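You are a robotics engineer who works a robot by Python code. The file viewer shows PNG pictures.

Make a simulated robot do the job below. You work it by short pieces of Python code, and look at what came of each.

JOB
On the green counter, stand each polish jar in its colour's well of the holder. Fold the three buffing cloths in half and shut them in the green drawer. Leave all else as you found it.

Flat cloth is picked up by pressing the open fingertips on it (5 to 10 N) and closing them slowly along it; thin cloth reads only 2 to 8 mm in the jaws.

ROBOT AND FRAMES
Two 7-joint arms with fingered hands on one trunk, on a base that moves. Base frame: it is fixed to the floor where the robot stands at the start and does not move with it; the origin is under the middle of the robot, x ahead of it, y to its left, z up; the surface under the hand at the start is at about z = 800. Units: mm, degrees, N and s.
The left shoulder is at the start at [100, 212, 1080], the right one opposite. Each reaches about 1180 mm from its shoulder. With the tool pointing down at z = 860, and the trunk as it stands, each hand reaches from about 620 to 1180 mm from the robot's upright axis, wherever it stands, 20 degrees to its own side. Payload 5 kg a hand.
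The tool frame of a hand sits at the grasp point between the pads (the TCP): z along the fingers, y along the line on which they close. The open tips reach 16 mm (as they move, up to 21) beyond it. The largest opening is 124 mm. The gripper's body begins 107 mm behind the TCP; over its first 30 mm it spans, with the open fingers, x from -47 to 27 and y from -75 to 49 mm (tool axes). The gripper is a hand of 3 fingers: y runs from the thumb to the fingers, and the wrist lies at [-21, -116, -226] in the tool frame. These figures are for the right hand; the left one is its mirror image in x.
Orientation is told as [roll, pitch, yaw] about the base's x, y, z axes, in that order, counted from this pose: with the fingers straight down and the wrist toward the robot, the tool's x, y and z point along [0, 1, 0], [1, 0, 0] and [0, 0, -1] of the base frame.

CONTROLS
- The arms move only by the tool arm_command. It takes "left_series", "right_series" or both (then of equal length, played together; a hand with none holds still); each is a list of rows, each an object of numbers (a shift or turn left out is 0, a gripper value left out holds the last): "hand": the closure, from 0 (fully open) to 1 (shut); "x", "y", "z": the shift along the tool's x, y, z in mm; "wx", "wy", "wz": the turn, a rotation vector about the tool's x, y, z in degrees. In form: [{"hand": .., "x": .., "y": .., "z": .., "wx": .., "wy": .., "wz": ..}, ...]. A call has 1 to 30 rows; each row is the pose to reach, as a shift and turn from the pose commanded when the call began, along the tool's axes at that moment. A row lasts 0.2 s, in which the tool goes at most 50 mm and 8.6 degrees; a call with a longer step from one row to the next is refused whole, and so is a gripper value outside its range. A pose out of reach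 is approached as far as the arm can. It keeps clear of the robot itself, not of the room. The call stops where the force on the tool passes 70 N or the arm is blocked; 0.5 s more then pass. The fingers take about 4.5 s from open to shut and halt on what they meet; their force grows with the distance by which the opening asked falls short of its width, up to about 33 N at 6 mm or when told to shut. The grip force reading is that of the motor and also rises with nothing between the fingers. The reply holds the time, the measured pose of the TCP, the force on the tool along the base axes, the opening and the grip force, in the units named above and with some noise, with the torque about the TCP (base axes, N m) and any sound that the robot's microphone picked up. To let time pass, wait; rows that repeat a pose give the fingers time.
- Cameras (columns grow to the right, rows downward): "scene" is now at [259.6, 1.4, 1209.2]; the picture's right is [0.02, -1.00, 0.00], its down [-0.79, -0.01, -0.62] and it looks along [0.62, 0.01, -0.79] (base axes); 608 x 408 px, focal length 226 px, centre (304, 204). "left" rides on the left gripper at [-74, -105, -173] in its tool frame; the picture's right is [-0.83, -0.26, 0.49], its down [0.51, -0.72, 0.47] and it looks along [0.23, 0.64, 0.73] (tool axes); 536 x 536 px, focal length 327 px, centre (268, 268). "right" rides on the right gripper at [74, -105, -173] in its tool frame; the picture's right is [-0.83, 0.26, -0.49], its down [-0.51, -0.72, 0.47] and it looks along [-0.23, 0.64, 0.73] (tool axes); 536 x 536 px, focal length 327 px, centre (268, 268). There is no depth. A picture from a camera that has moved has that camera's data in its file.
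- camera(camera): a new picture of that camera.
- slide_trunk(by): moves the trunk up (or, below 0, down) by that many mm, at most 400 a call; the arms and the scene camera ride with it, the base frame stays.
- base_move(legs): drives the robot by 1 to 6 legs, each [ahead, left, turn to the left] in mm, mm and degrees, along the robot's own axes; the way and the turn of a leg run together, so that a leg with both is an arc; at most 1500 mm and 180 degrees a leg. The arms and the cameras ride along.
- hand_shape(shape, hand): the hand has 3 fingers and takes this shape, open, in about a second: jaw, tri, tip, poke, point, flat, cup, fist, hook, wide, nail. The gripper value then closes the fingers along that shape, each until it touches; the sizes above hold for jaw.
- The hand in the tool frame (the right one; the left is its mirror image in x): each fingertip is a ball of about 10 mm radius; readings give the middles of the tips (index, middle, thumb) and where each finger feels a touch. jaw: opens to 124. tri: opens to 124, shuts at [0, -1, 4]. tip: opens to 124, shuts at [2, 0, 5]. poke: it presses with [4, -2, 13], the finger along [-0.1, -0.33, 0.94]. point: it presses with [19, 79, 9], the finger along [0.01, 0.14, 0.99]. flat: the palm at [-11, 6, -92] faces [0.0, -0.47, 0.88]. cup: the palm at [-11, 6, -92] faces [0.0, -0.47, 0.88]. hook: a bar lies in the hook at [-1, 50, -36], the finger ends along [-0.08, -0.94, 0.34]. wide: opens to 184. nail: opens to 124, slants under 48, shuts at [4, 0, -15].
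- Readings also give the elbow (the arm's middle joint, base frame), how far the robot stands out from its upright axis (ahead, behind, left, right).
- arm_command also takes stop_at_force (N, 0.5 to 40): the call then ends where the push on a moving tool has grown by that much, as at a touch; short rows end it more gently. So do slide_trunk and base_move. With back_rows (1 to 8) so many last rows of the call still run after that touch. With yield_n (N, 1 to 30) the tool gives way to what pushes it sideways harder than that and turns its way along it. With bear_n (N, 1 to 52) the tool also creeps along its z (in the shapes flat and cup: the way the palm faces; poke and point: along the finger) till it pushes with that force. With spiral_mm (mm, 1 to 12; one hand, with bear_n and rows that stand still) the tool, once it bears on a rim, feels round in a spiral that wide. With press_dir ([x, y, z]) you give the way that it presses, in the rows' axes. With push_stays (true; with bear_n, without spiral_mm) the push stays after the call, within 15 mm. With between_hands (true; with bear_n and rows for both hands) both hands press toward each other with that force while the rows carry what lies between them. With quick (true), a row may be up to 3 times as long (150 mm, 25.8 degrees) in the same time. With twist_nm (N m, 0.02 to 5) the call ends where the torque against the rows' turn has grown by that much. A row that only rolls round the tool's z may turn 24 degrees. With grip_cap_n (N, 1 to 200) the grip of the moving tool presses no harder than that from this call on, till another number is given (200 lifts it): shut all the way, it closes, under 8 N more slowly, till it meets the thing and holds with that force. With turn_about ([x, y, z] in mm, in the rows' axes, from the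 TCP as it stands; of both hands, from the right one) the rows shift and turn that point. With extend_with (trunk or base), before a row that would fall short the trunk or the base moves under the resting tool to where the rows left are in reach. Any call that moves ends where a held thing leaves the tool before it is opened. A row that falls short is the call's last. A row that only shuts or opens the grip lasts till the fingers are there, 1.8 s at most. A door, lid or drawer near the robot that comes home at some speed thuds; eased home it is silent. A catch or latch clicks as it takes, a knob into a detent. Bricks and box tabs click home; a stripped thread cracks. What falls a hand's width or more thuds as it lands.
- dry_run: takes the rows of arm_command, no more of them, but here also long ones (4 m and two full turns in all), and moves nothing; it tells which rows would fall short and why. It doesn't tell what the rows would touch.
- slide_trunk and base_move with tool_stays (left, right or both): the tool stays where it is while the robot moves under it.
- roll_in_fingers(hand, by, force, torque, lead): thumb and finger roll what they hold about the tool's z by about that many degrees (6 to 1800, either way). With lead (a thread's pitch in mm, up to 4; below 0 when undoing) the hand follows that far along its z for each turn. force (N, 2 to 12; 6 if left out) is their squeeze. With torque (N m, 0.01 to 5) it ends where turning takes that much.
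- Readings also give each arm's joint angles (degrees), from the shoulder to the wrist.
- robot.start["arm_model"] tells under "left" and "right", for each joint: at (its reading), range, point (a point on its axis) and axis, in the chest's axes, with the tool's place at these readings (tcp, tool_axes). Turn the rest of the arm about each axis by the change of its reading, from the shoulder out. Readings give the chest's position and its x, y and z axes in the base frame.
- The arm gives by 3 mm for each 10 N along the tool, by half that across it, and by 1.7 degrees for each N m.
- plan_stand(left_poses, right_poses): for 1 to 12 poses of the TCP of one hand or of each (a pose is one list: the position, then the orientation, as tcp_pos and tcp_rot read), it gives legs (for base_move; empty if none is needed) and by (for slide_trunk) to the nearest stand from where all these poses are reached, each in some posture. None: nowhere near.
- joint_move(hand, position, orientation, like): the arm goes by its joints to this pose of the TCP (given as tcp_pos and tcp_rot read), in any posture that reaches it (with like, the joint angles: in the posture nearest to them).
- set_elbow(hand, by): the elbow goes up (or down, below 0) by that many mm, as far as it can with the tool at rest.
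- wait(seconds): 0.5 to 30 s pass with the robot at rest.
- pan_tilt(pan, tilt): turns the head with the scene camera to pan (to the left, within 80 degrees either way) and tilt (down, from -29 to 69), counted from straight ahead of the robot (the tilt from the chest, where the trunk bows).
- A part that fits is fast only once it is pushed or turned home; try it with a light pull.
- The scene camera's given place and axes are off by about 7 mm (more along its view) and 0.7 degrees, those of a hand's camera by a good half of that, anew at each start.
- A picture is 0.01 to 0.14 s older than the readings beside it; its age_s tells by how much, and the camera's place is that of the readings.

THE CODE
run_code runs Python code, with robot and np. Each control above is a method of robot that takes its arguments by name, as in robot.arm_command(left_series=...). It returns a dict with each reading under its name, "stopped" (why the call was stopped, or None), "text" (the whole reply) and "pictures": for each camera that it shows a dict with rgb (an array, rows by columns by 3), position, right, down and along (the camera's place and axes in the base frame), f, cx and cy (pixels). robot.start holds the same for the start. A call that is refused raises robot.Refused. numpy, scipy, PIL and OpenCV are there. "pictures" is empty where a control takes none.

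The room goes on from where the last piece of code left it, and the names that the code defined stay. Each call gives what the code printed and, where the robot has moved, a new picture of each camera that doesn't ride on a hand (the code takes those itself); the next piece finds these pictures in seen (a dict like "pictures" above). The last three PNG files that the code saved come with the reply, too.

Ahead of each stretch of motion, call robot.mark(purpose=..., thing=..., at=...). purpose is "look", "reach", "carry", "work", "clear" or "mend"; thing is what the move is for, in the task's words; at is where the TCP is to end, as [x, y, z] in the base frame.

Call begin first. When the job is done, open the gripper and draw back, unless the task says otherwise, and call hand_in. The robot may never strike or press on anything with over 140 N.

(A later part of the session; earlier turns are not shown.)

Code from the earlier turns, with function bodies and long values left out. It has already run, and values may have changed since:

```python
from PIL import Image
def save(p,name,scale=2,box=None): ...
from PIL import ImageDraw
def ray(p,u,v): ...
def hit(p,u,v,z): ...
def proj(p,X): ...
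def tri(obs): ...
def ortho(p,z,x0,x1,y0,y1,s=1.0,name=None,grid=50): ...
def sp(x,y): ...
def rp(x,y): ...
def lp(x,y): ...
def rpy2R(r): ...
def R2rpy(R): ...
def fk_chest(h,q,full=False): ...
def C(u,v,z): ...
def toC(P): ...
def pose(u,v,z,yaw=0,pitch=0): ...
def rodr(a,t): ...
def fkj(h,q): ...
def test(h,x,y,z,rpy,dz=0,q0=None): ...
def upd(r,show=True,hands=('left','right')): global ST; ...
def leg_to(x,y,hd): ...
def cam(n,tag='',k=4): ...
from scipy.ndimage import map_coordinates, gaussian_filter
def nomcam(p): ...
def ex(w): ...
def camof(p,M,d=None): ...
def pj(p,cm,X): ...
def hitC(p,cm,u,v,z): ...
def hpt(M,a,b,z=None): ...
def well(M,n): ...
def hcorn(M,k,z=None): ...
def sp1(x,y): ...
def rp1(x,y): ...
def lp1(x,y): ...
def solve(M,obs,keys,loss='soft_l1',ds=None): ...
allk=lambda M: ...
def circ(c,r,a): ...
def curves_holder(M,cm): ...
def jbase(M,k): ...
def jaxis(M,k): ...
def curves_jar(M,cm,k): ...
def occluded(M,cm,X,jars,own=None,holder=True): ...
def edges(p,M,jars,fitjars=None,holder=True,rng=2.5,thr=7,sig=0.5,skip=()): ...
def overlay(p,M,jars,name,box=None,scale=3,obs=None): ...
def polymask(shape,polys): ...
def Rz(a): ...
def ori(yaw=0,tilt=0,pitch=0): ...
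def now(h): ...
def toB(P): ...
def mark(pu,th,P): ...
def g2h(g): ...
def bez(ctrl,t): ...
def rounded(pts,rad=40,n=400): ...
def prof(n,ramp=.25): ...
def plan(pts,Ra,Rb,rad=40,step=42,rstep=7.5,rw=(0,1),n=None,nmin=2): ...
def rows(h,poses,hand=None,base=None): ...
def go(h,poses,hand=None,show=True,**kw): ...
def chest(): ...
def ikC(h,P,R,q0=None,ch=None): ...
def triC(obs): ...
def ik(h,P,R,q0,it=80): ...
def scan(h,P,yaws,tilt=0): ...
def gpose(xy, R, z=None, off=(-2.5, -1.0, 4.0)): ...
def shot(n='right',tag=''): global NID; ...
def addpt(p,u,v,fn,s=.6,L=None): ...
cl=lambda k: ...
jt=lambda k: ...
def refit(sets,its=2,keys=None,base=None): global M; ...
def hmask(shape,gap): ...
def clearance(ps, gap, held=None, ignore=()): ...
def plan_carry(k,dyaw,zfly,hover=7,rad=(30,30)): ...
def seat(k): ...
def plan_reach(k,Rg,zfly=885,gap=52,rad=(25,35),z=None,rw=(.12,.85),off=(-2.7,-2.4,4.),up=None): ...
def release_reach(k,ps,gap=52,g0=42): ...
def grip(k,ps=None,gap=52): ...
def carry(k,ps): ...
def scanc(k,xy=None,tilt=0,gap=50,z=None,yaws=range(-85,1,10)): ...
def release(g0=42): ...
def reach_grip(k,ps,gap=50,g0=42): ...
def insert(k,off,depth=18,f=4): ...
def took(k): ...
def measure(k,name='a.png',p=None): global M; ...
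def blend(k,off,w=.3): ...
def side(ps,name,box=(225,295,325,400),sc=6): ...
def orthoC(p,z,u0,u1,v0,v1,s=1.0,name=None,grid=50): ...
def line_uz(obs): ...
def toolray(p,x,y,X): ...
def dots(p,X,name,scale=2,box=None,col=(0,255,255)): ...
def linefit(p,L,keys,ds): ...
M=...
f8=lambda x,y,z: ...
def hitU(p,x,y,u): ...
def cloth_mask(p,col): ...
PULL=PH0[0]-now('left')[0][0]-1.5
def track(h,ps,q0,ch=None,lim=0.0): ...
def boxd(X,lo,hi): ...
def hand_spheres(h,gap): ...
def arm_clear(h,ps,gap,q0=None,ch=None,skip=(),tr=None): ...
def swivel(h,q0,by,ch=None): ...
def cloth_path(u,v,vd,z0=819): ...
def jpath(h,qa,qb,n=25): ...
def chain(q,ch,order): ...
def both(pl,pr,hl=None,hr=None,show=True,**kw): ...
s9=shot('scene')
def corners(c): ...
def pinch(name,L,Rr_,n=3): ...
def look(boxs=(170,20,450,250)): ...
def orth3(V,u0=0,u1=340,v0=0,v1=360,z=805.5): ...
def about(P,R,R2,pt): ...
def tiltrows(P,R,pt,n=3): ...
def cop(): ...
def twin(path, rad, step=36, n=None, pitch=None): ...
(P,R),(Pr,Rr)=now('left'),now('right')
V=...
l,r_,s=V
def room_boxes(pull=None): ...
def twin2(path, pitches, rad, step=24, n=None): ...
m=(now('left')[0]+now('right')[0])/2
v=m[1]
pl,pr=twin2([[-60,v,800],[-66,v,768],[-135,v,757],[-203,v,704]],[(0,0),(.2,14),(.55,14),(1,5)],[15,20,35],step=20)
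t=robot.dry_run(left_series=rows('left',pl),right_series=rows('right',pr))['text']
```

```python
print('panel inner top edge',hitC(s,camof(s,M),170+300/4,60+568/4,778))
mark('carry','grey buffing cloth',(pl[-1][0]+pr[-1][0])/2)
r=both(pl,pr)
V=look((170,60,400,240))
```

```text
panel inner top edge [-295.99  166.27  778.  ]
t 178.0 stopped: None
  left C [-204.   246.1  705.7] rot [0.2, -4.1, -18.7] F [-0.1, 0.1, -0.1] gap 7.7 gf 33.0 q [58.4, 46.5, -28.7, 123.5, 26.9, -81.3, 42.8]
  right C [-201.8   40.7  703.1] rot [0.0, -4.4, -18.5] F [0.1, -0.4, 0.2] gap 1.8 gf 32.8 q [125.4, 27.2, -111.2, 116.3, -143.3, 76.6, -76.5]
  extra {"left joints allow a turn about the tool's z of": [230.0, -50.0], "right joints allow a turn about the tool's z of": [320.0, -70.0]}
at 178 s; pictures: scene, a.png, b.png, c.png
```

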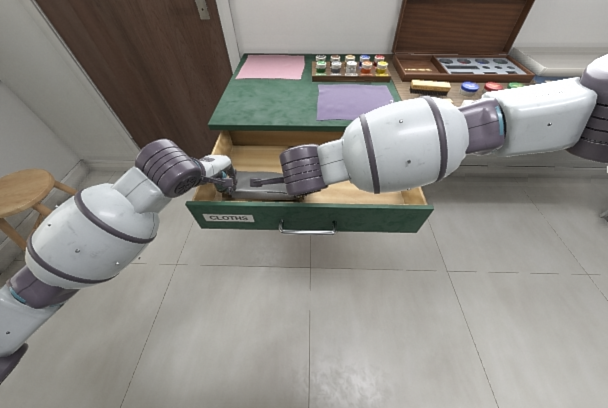

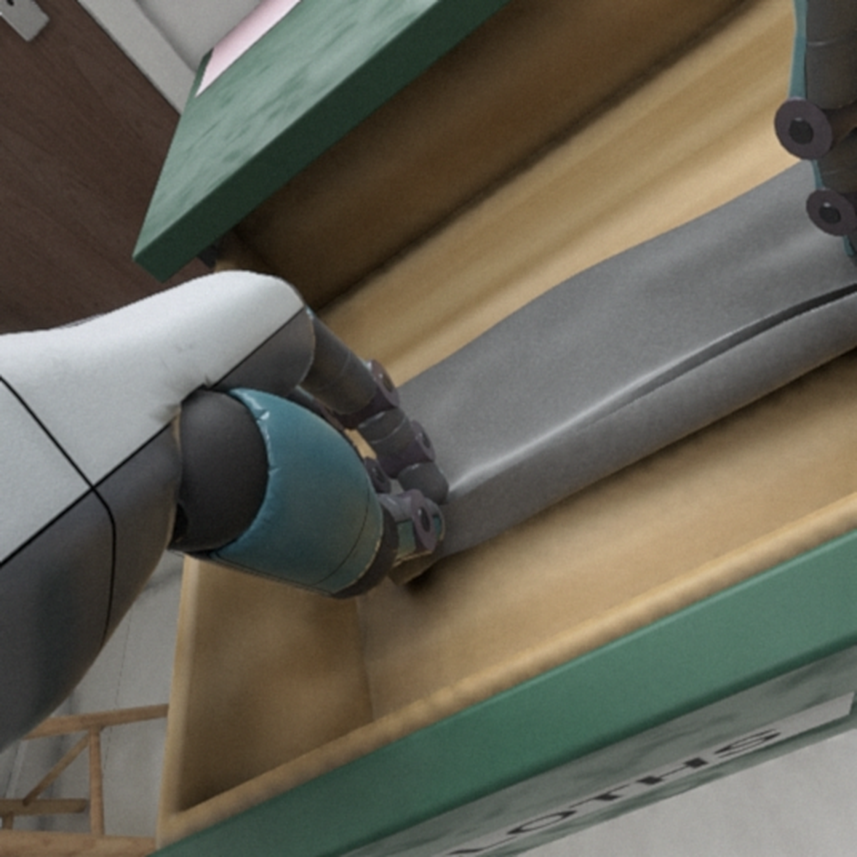

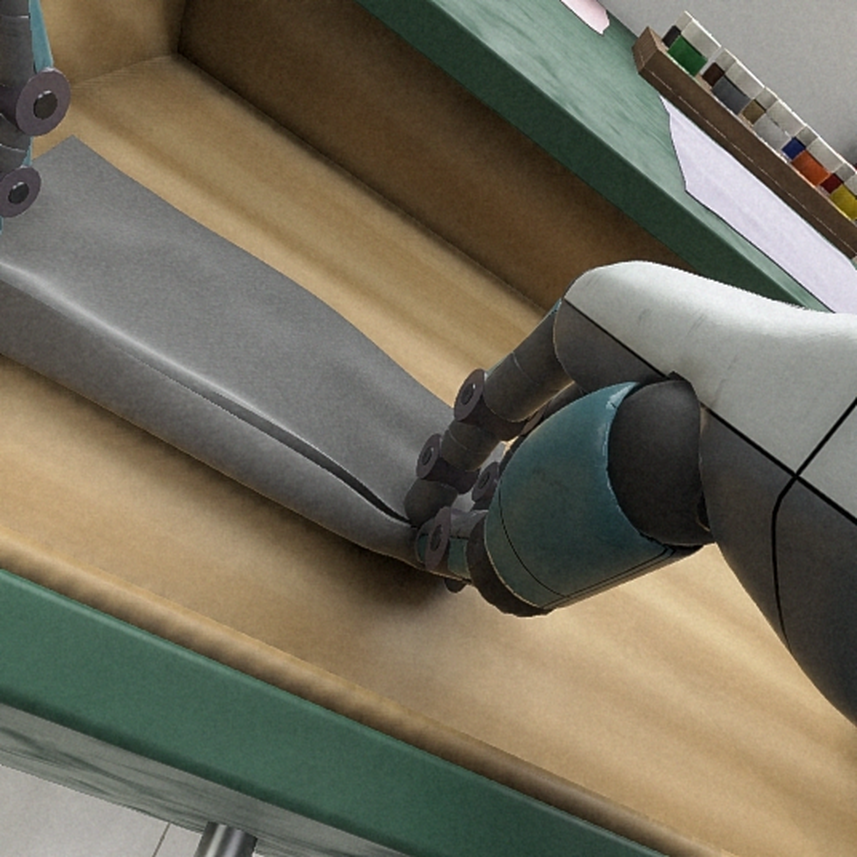

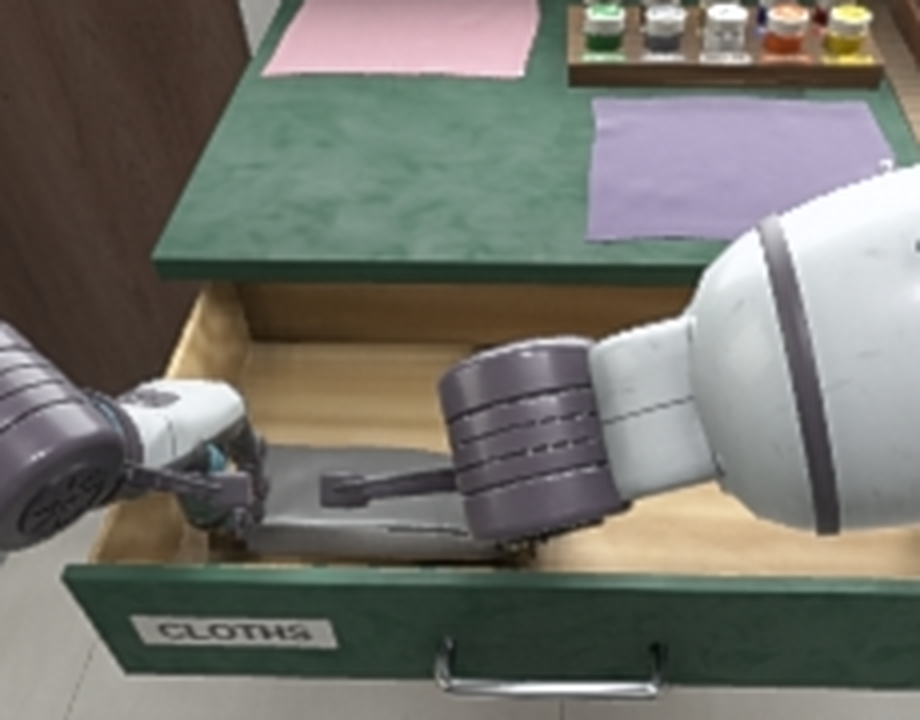

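```python
(P,R),(Pr,Rr)=now('left'),now('right'); m=(P+Pr)/2
mark('clear','grey buffing cloth',m+[10,0,150])
r=both([(P,R)],[(Pr,Rr)],g2h(40),g2h(40))
V0=shot('left'),shot('right')
if min(r['left_finger_gap'],r['right_finger_gap'])>25:
    Rp=ori(0.5,0,-0.3)
    (P,R),(Pr,Rr)=now('left'),now('right')
    pl=plan([P,P+[12,-3,150],[60,222,890],[181,211,886]],R,Rp,rad=[80,60],rw=(0,.4)); pr=plan([Pr,Pr+[12,-3,150],[54,16,888],[175,5,884]],Rr,Rp,rad=[80,60],rw=(0,.4),n=len(pl))
    print(len(pl),arm_clear('left',pl,50),arm_clear('right',pr,50)); t=robot.dry_run(left_series=rows('left',pl),right_series=rows('right',pr))['text']; print(t.split('\n')[0])
orth3(V0,-290,0,-20,320,682)
```

```text
t 179.2 stopped: None
  left C [-203.8  246.   705.6] rot [0.2, -4.1, -18.7] F [0.1, 0.2, -0.2] gap 38.8 gf 0.1 q [58.4, 46.4, -28.7, 123.5, 26.9, -81.3, 42.7]
  right C [-201.4   40.7  703.3] rot [0.0, -4.4, -18.4] F [0.1, -0.5, 0.3] gap 40.9 gf 0.1 q [125.4, 27.2, -111.2, 116.3, -143.3, 76.6, -76.5]
  extra {'left_mean force': [-0.06, 0.12, -0.16], 'right_mean force': [0.1, -0.51, 0.34], "left joints allow a turn about the tool's z of": [230.0, -50.0], "right joints allow a turn about the tool's z of": [320.0, -70.0]}
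16 {'hand': (np.float64(10.4), 'hand10-panel row0'), 'arm': (np.float64(89.1), 'arm5-panel row0'), 'margin': 17, 'err': 0, 'el': array([-349.,  319.,  984.]), 'q': array([110.,  15., -37.,  47.,  34., -75.,  15.])} {'hand': (np.float64(12.5), 'hand10-panel row0'), 'arm': (np.float64(101.0), 'arm7-panel row0'), 'margin': 22, 'err': 0, 'el': array([-323., -239., 1117.]), 'q': array([ 130.,    8.,  -97.,   42., -105.,   59., -139.])}
every row is in reach
at 179 s; pictures: scene, b.png, a.png
```

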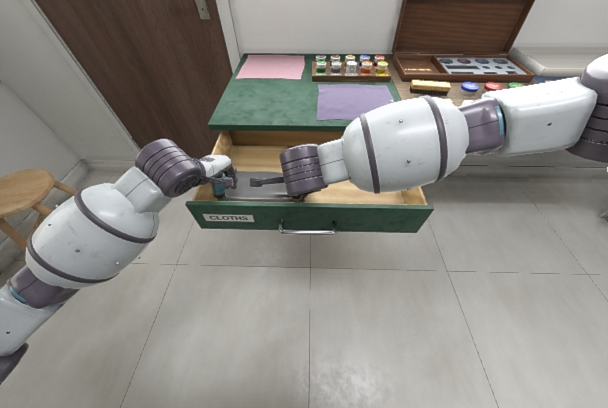

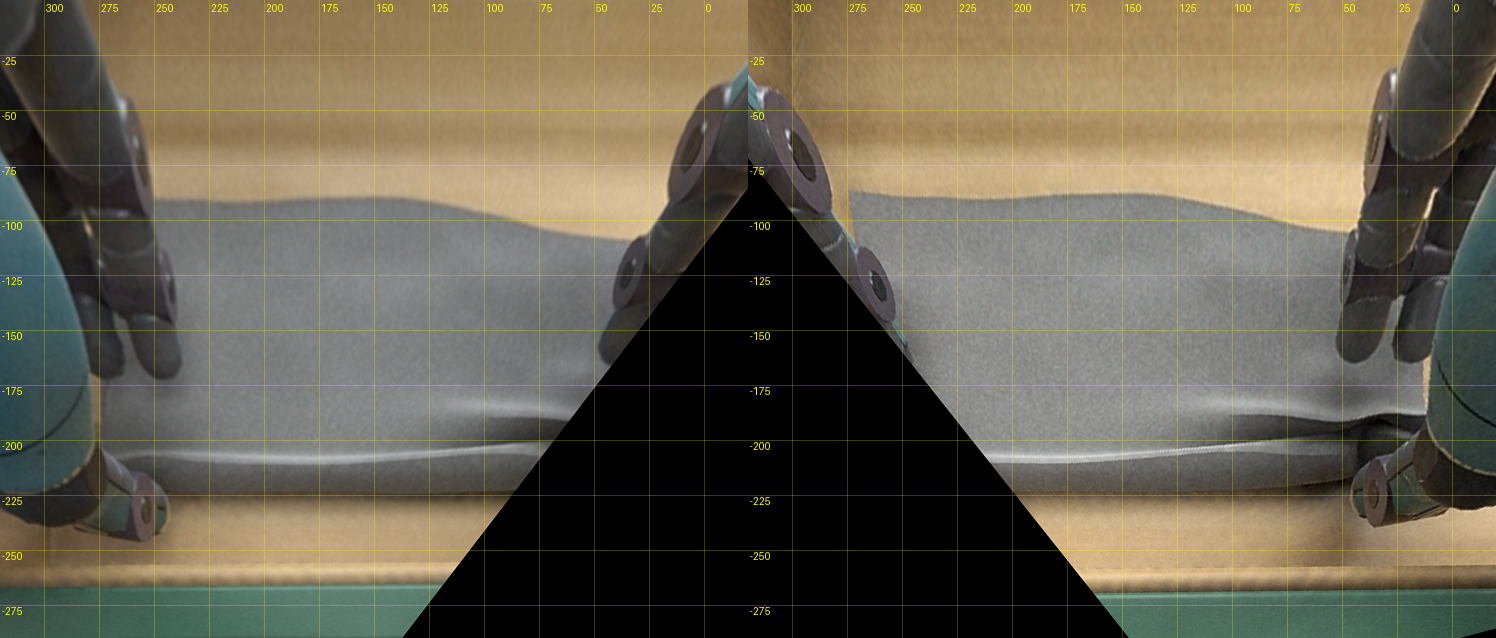

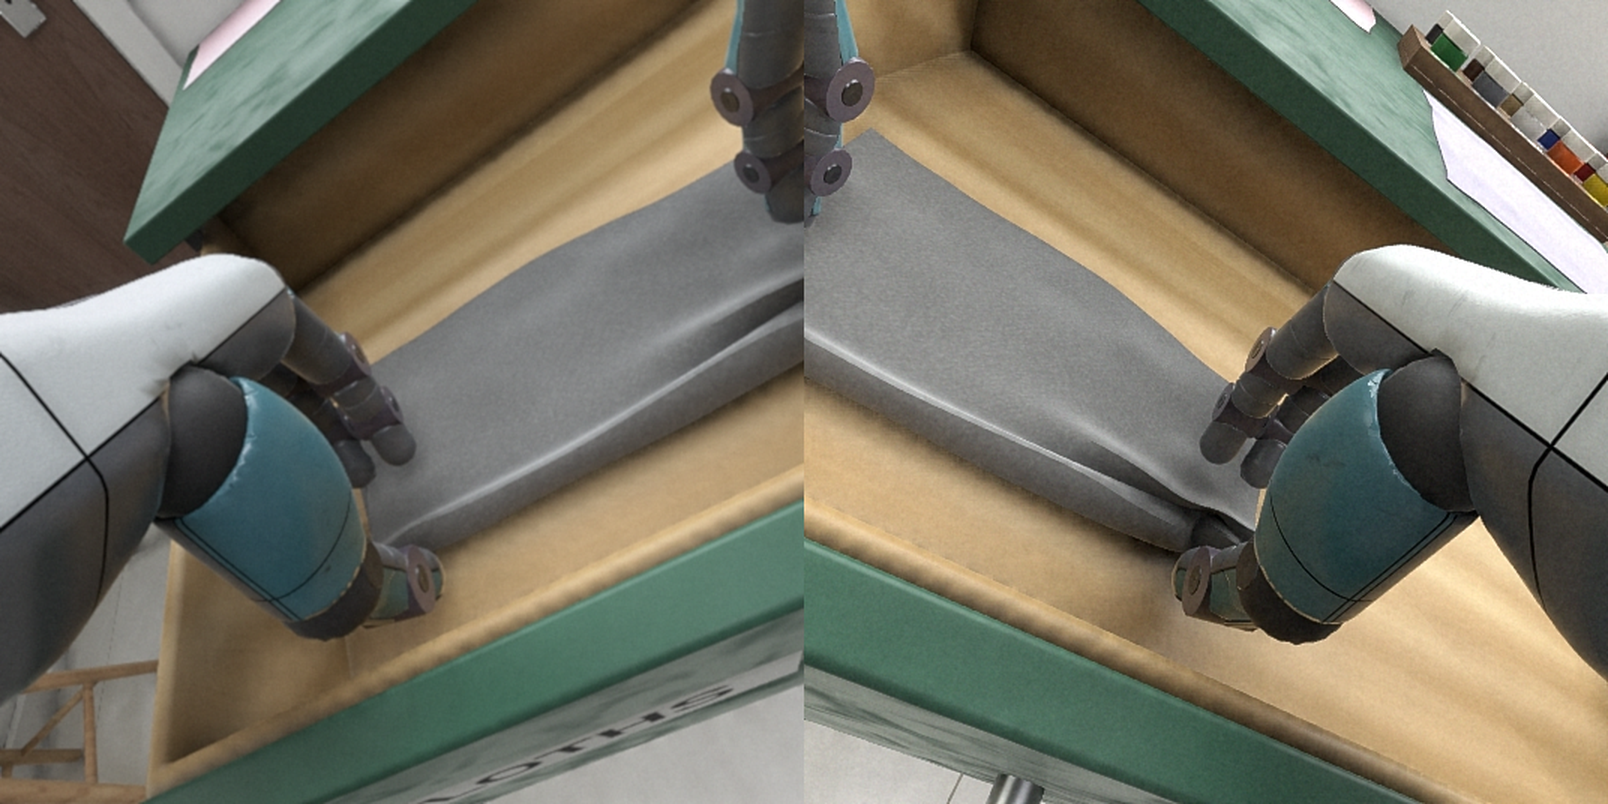

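```python
(P,R),(Pr,Rr)=now('left'),now('right')
pl=plan([P,P+[8,-2,100]],R,Rp,n=5); pr=plan([Pr,Pr+[8,-2,100]],Rr,Rp,n=5)
r=both(pl,pr,g2h(50),g2h(50))
V=shot('left'),shot('right'),shot('scene'); orth3(V,-290,0,-20,320,682); save(V[2],'c.png',8,(190,135,330,215))
```

```text
t 180.6 stopped: None
  left C [-196.9  244.2  805.6] rot [0.0, 0.1, -18.5] F [-0.3, 0.1, -0.2] gap 47.2 gf 0.2 q [69.9, 44.7, -26.6, 123.7, 37.4, -95.2, 41.0]
  right C [-193.7   38.4  803. ] rot [0.0, 0.0, -18.5] F [-0.1, -0.6, 0.3] gap 49.0 gf 0.0 q [133.3, 29.0, -105.6, 116.5, -127.7, 77.3, -84.3]
  extra {"left joints allow a turn about the tool's z of": [220.0, -110.0], "right joints allow a turn about the tool's z of": [290.0, -60.0]}
at 181 s; pictures: scene, b.png, a.png, c.png
```

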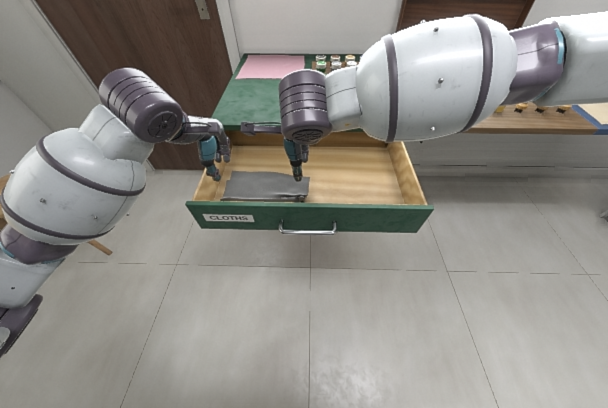

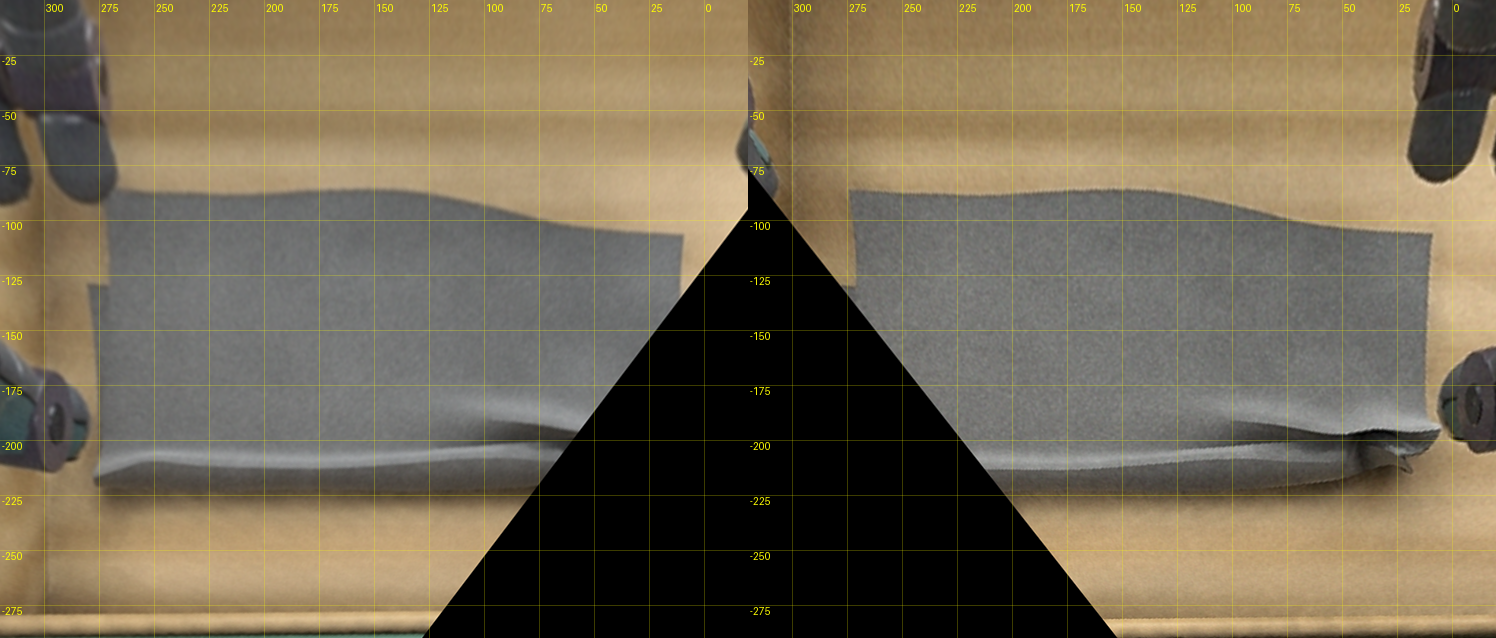

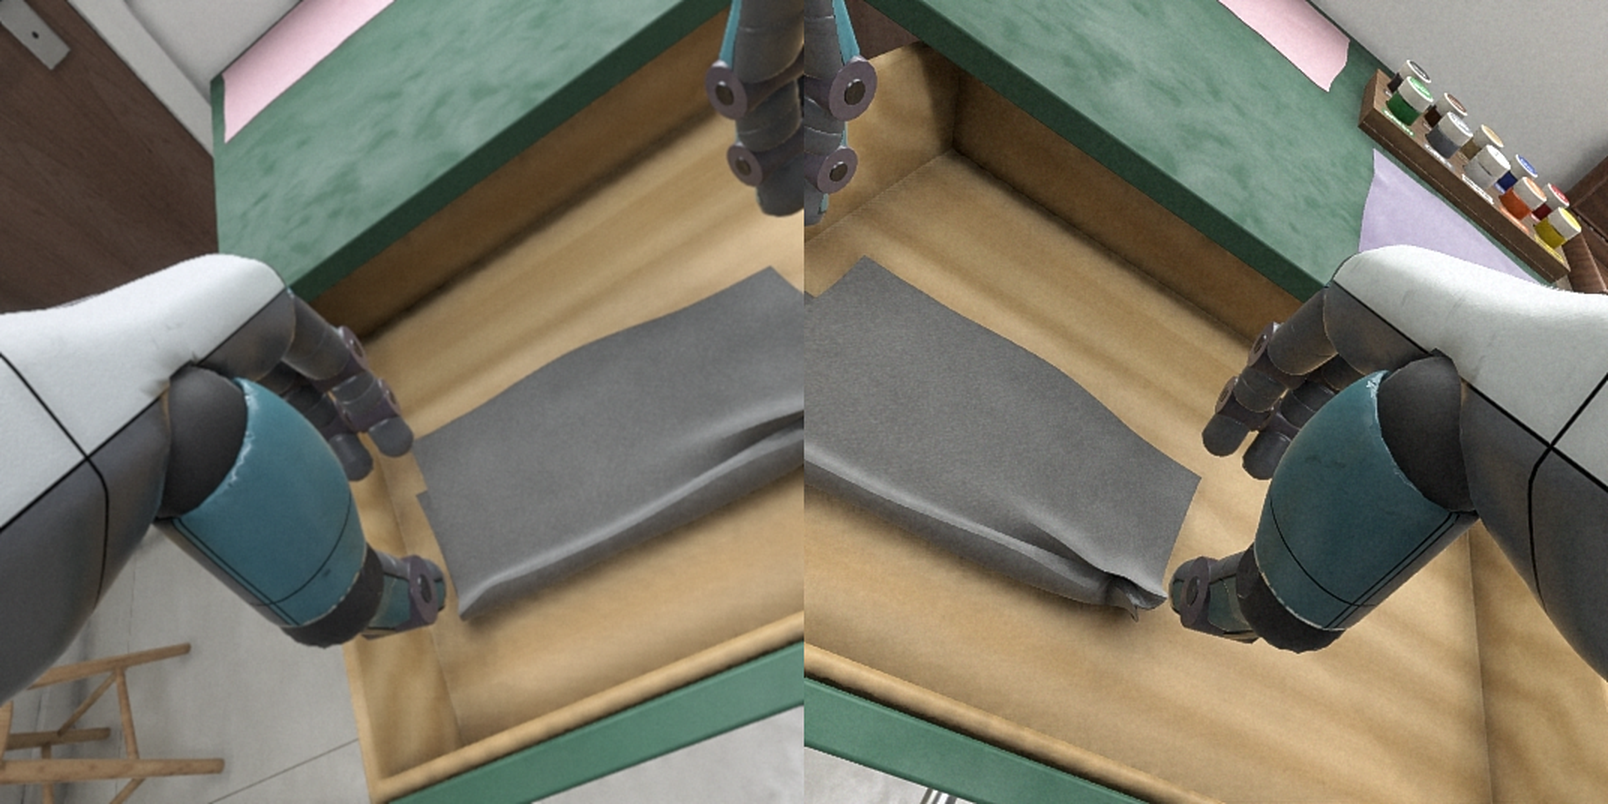

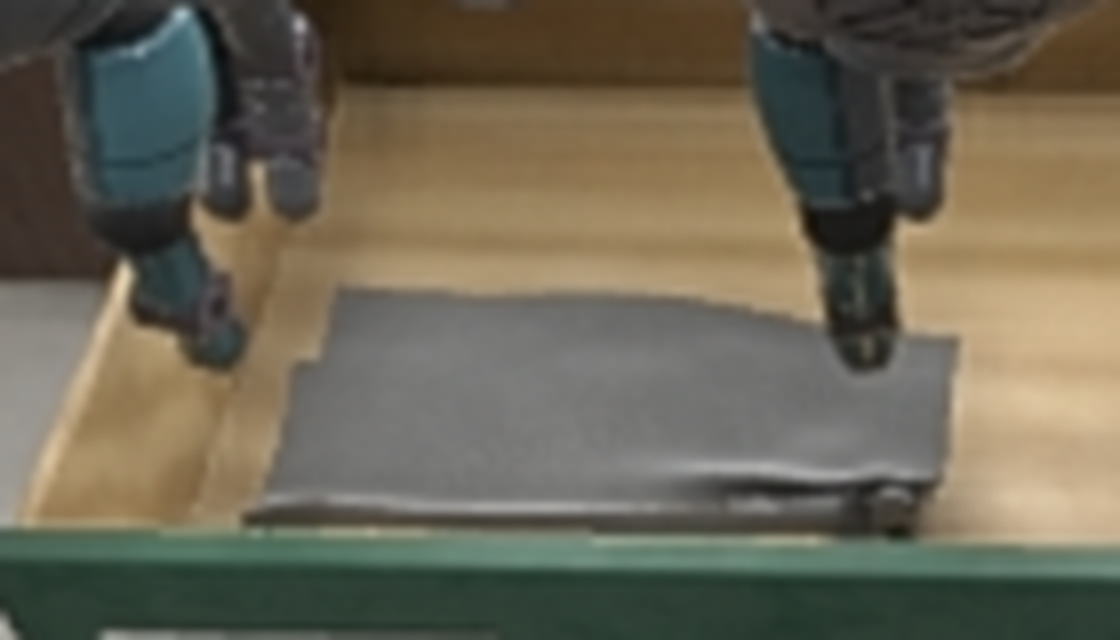

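```python
def enh(V,u0,u1,v0,v1,z,name,s=3):
    out=[]
    for p in V[:2]:
        im=orthoC(p,z,u0,u1,v0,v1,s,None,0).astype(float).mean(2); g=gaussian_filter(im,(3,7))-gaussian_filter(im,(22,22))
        I=Image.fromarray(np.clip(128+g*22,0,255).astype(np.uint8)).convert('RGB'); d=ImageDraw.Draw(I)
        for x in range(int(np.ceil(u0/25)*25),u1,25): d.text((2,(u1-x)*s-5),str(x),fill=(255,255,0)); d.line([(28,(u1-x)*s),(40,(u1-x)*s)],fill=(255,255,0))
        for y in range(int(np.ceil(v0/50)*50),v1,50): d.text(((v1-y)*s,2),str(y),fill=(255,255,0))
        out.append(np.array(I))
    Image.fromarray(np.concatenate(out,0)).save(name)
enh(V,-240,-70,-10,300,682,'a.png')
save(V[1],'b.png',6,(150,300,310,430))
```

```text
at 181 s; pictures: a.png, b.png
```

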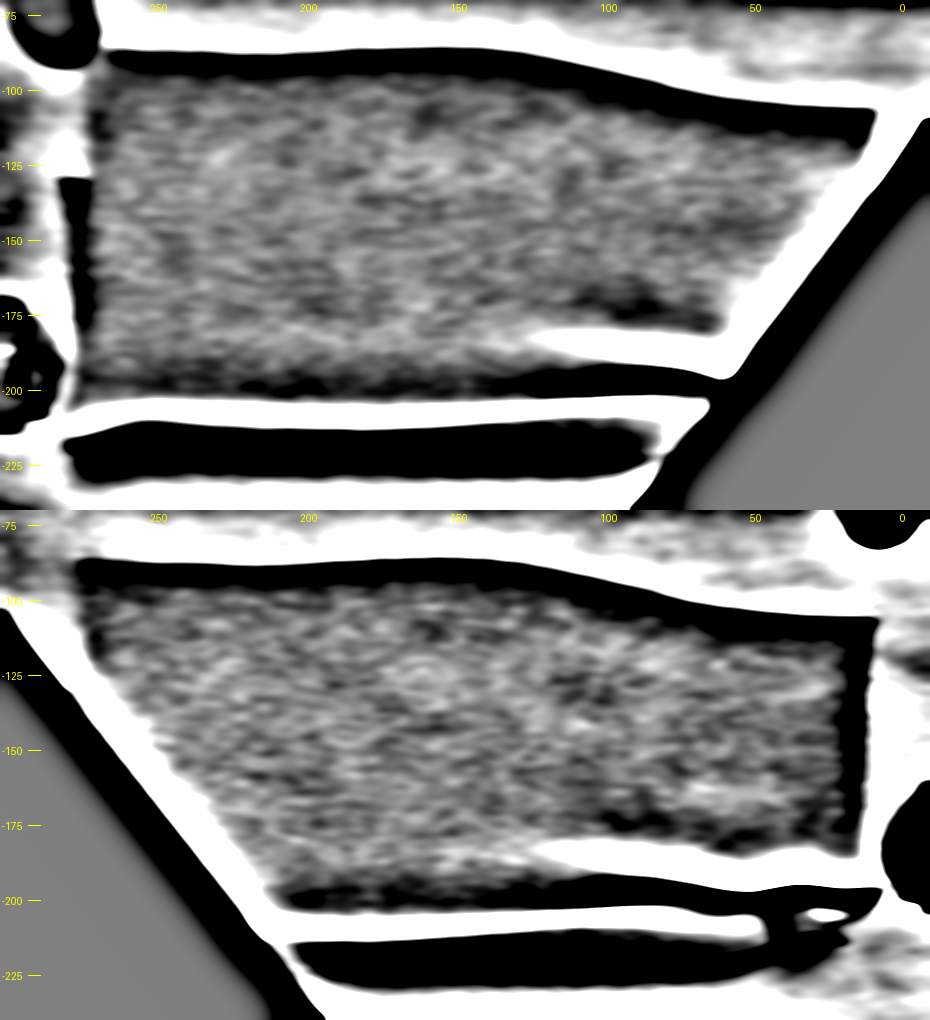

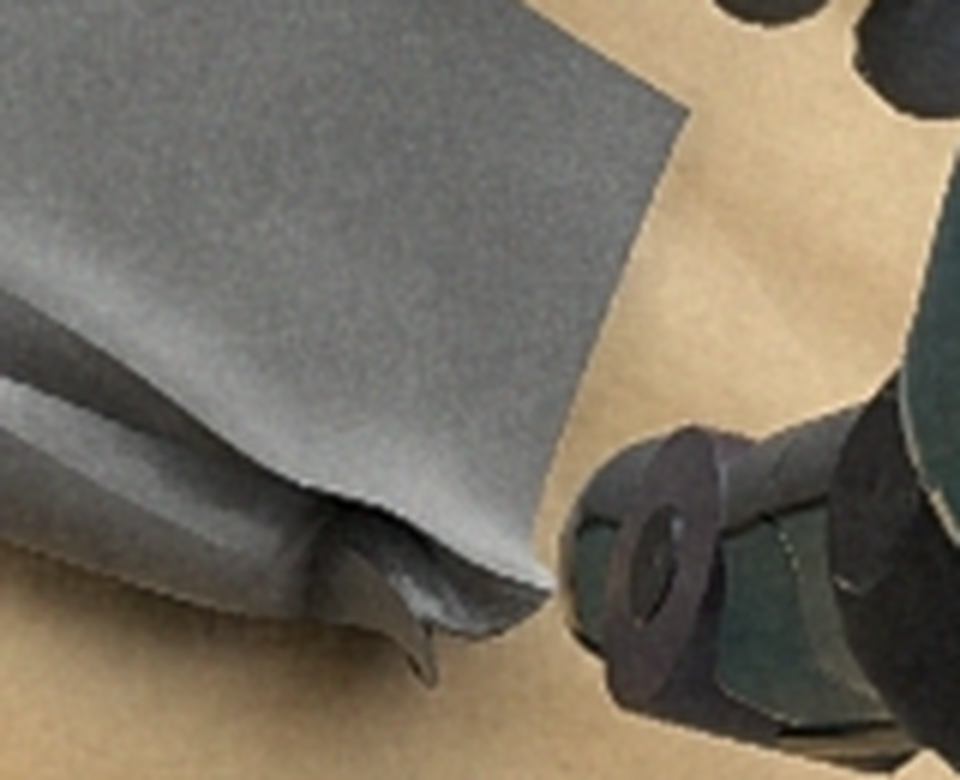

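```python
mark('mend','grey buffing cloth',[-175,141,699])
Rt=ori(0.5,0,4)
(P,R),(Pr,Rr)=now('left'),now('right')
pl=plan([P,[-147,243,745],[-147,243,706]],R,Rt,rad=25,n=6); pr=plan([Pr,[-137,40,743],[-137,40,703]],Rr,Rt,rad=25,n=6)
print(arm_clear('left',pl,50,skip=('floor',)),arm_clear('right',pr,50,skip=('floor',)))
r=both(pl,pr)
(P,R),(Pr,Rr)=now('left'),now('right')
t=np.r_[0,0,0,0,np.linspace(0,1,9)[1:],1]
r=both([(P+[-42*x,0,0],R) for x in t],[(Pr+[-27*x,0,0],Rr) for x in t],bear_n=3)
V=shot('left'),shot('right'),shot('scene'); orth3(V,-290,0,-20,320,682); save(V[2],'c.png',8,(190,135,330,215))
```

```text
{'hand': (np.float64(22.5), 'hand6-sideL row4'), 'arm': (np.float64(49.0), 'arm5-panel row5'), 'margin': 21, 'err': 0, 'el': array([-609.,  520.,  778.]), 'q': array([ 64.,  42., -30., 115.,  27., -80.,  39.])} {'hand': (np.float64(48.6), 'hand9-panel row0'), 'arm': (np.float64(89.8), 'arm7-panel row5'), 'margin': 24, 'err': 0, 'el': array([-356., -390., 1071.]), 'q': array([ 126.,   26., -110.,  107., -140.,   70.,  -83.])}
t 182.3 stopped: None
  left C [-146.2  243.   706.1] rot [0.2, -3.7, -18.1] F [-0.3, -0.1, 0.0] gap 47.2 gf 0.0 q [64.4, 42.2, -30.6, 115.1, 27.2, -80.7, 39.5]
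  right C [-137.3   40.7  702.3] rot [0.2, -3.7, -18.4] F [0.1, -0.7, 0.3] gap 49.0 gf 0.1 q [125.7, 26.1, -110.4, 107.1, -140.0, 70.2, -82.5]
  extra {"left joints allow a turn about the tool's z of": [220.0, -50.0], "right joints allow a turn about the tool's z of": [290.0, -60.0]}
t 185.4 stopped: None
  left C [-187.8  243.1  693.6] rot [0.1, -3.6, -18.1] F [0.7, -0.6, 3.5] gap 49.7 gf 0.1 q [59.3, 44.5, -29.5, 120.4, 26.0, -80.8, 42.0]
  right C [-163.2   39.9  694.6] rot [0.2, -3.6, -18.5] F [0.9, -1.0, 3.9] gap 49.7 gf 0.0 q [124.9, 26.7, -110.8, 110.4, -141.7, 72.3, -80.2]
  extra {"left joints allow a turn about the tool's z of": [230.0, -50.0], "right joints allow a turn about the tool's z of": [290.0, -60.0]}
at 185 s; pictures: scene, b.png, a.png, c.png
```

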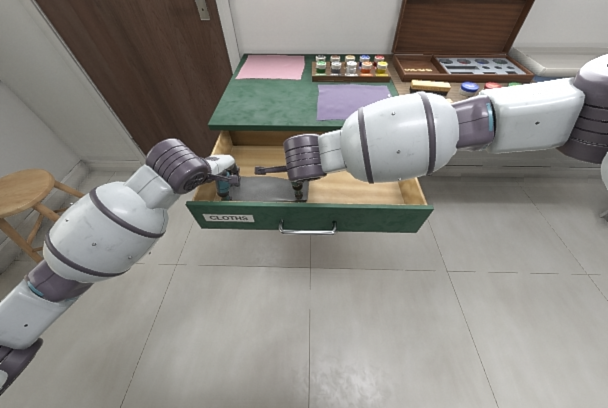

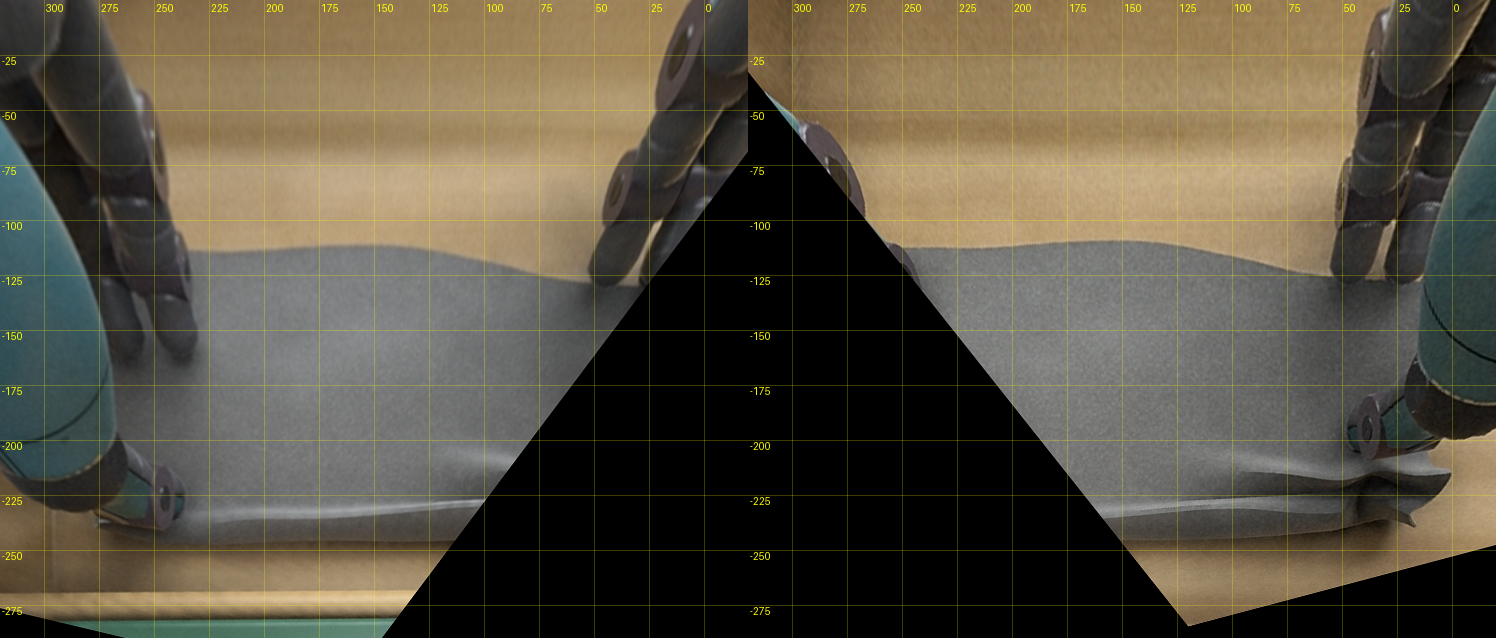

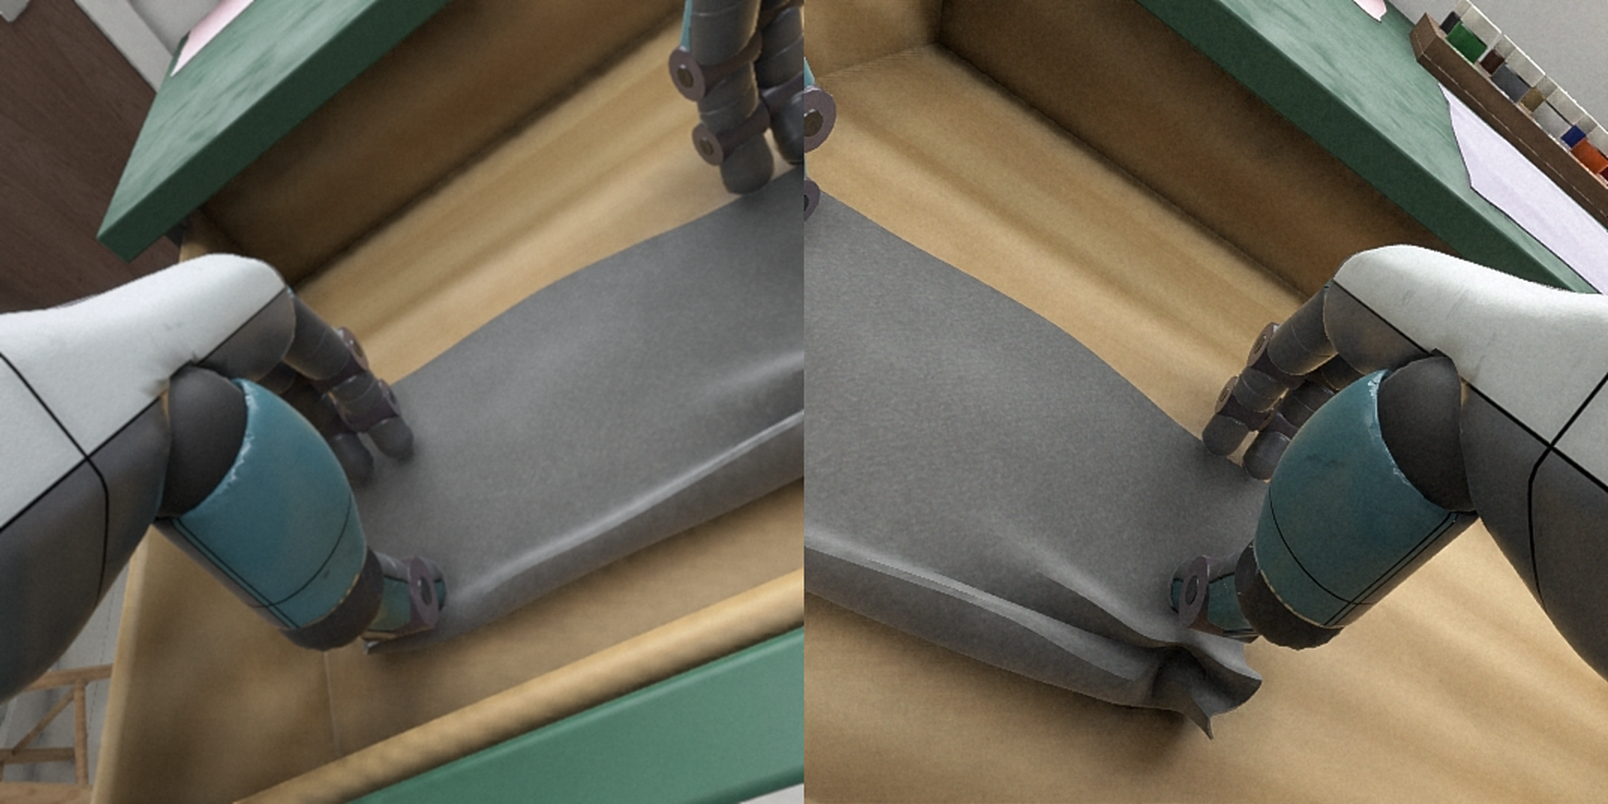

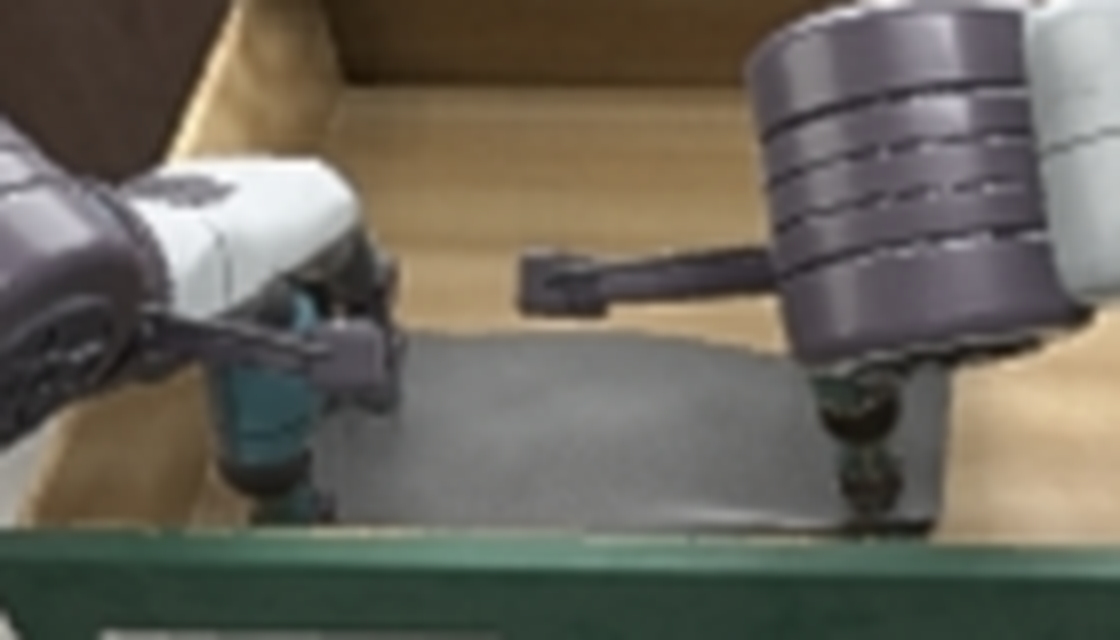

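```python
mark('mend','grey buffing cloth',[-165,148,695])
Rp=ori(0.5,0,-0.3)
(P,R),(Pr,Rr)=now('left'),now('right')
pl=plan([P,P+[2,0,12],[-158,247,705],[-158,247,699]],R,Rp,rad=6,n=5); pr=plan([Pr,Pr+[0,2,11],[-170.5,49,705],[-170.5,49,699]],Rr,Rp,rad=6,n=5)
r=both(pl,pr,[None]+[g2h(58)]*4,[None]+[g2h(45)]*4); print(r['left_fingertips'],r['right_fingertips'])
V=shot('left'),shot('right'); orth3(V,-290,0,-20,320,680)
```

```text
t 186.8 stopped: None
  left C [-157.5  247.3  697.4] rot [0.1, 0.0, -18.7] F [-0.2, -0.1, 0.0] gap 57.7 gf 0.2 q [64.3, 42.3, -30.1, 114.5, 30.2, -82.9, 38.2]
  right C [-170.8   49.4  697. ] rot [-0.2, 0.1, -18.1] F [0.1, -0.5, 0.0] gap 43.8 gf 0.1 q [125.4, 25.7, -109.7, 109.3, -136.4, 72.3, -82.7]
  extra {"left joints allow a turn about the tool's z of": [220.0, -50.0], "right joints allow a turn about the tool's z of": [290.0, -60.0]}
[[-9.4, 39.2, 5.0], [15.6, 38.7, 5.5], [0.4, -40.2, 4.7]] [[7.7, 31.6, 5.5], [-15.7, 32.3, 4.6], [-0.2, -32.7, 4.0]]
at 187 s; pictures: scene, b.png, a.png
```

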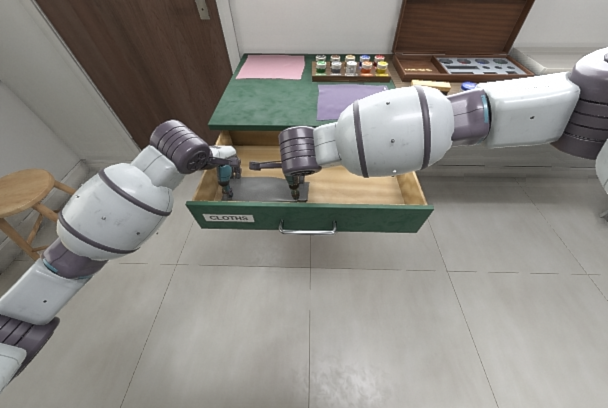

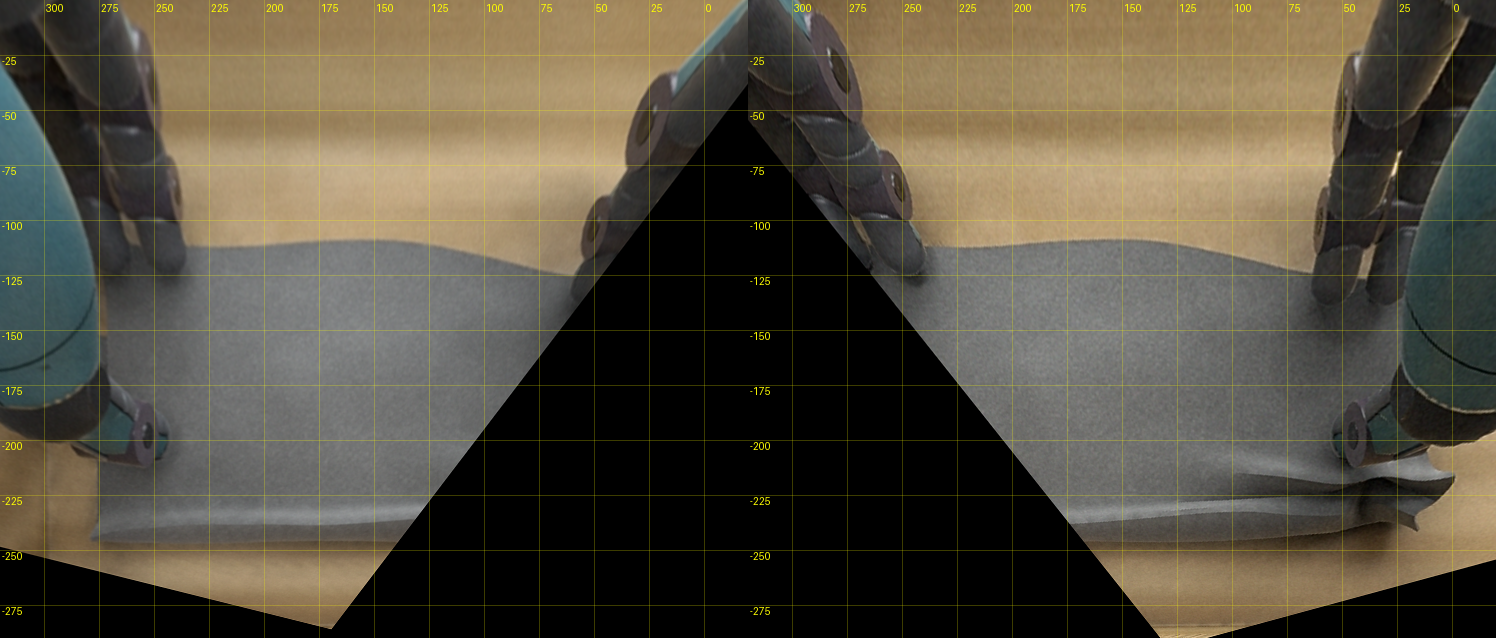

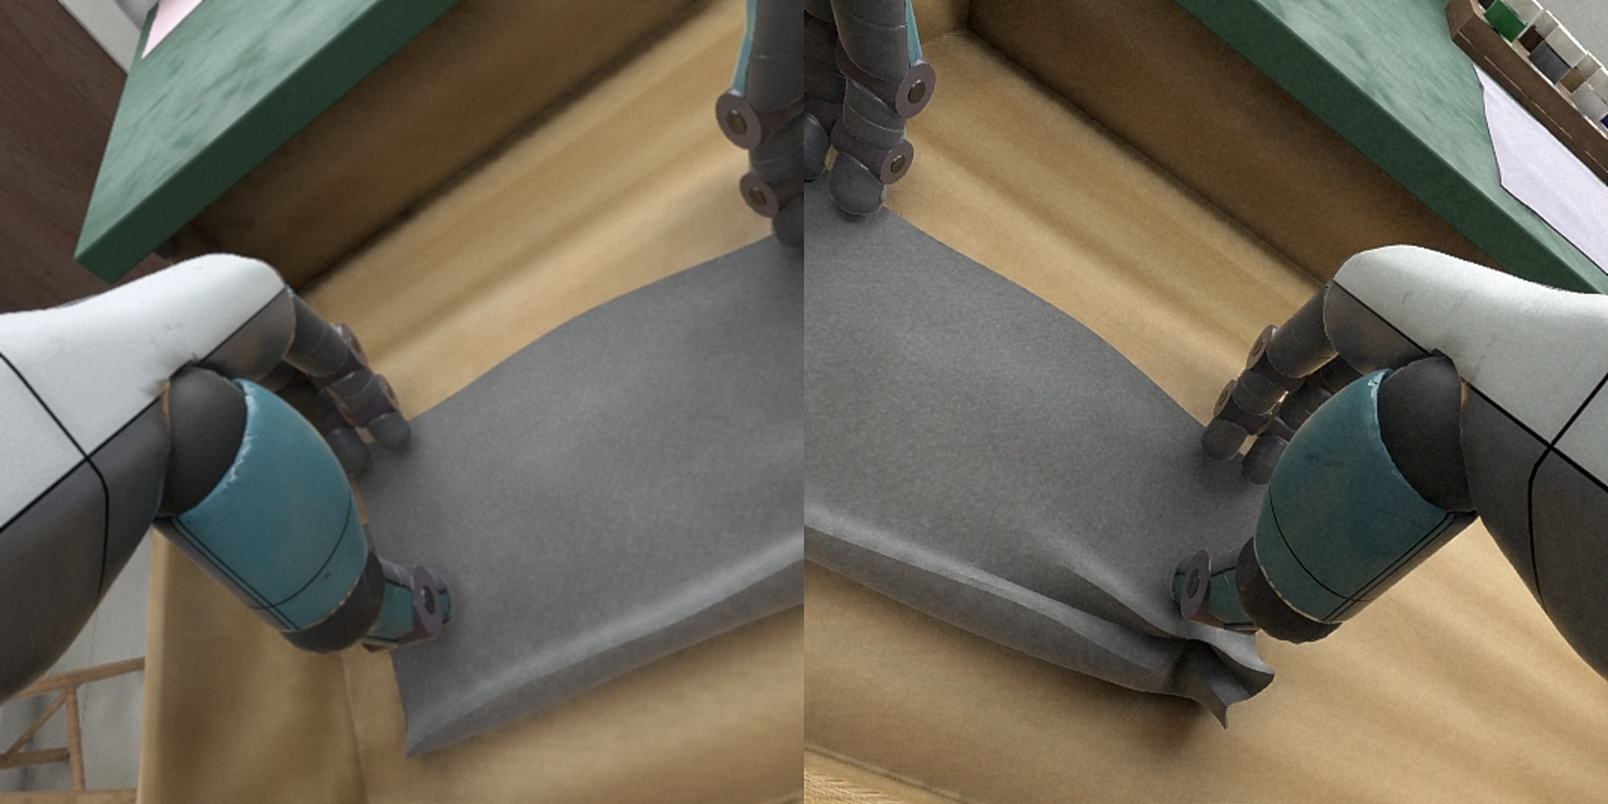

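```python
r=upd(robot.arm_command(left_series=[{}]*6+[{'hand':g2h(15)}]*2,right_series=[{}]*6+[{'hand':g2h(15)}]*2,bear_n=6))
print(r['left_fingertips'],r['right_fingertips']); cop()
V=shot('left'),shot('right'); orth3(V,-290,0,-20,320,680)
```

```text
t 190.6 stopped: None
  left C [-158.4  247.   691.5] rot [0.0, -0.4, -18.7] F [0.1, -1.0, 6.5] gap 8.0 gf 1.0 q [63.6, 42.3, -30.2, 114.3, 29.6, -81.9, 38.2]
  right C [-170.7   49.7  691. ] rot [-0.1, -0.2, -18.1] F [1.4, -0.4, 7.4] gap 8.4 gf 0.8 q [124.7, 25.5, -110.0, 109.0, -137.4, 72.0, -82.4]
  extra {'left_mean force': [-0.58, -0.2, 4.89], 'right_mean force': [0.19, -0.38, 4.67], "left joints allow a turn about the tool's z of": [220.0, -50.0], "right joints allow a turn about the tool's z of": [290.0, -60.0]}
[[-8.2, 9.8, 4.4], [16.0, 12.3, 4.9], [-0.2, -13.5, 2.7]] [[8.6, 11.0, 3.0], [-14.9, 11.4, 4.2], [0.0, -12.2, 2.4]]
left F [ 0.8  -0.78  6.5 ] centre of pressure u -1.3 v 0.4
right F [1.32 0.45 7.05] centre of pressure u 5.5 v -3.4
at 191 s; pictures: scene, b.png, a.png
```

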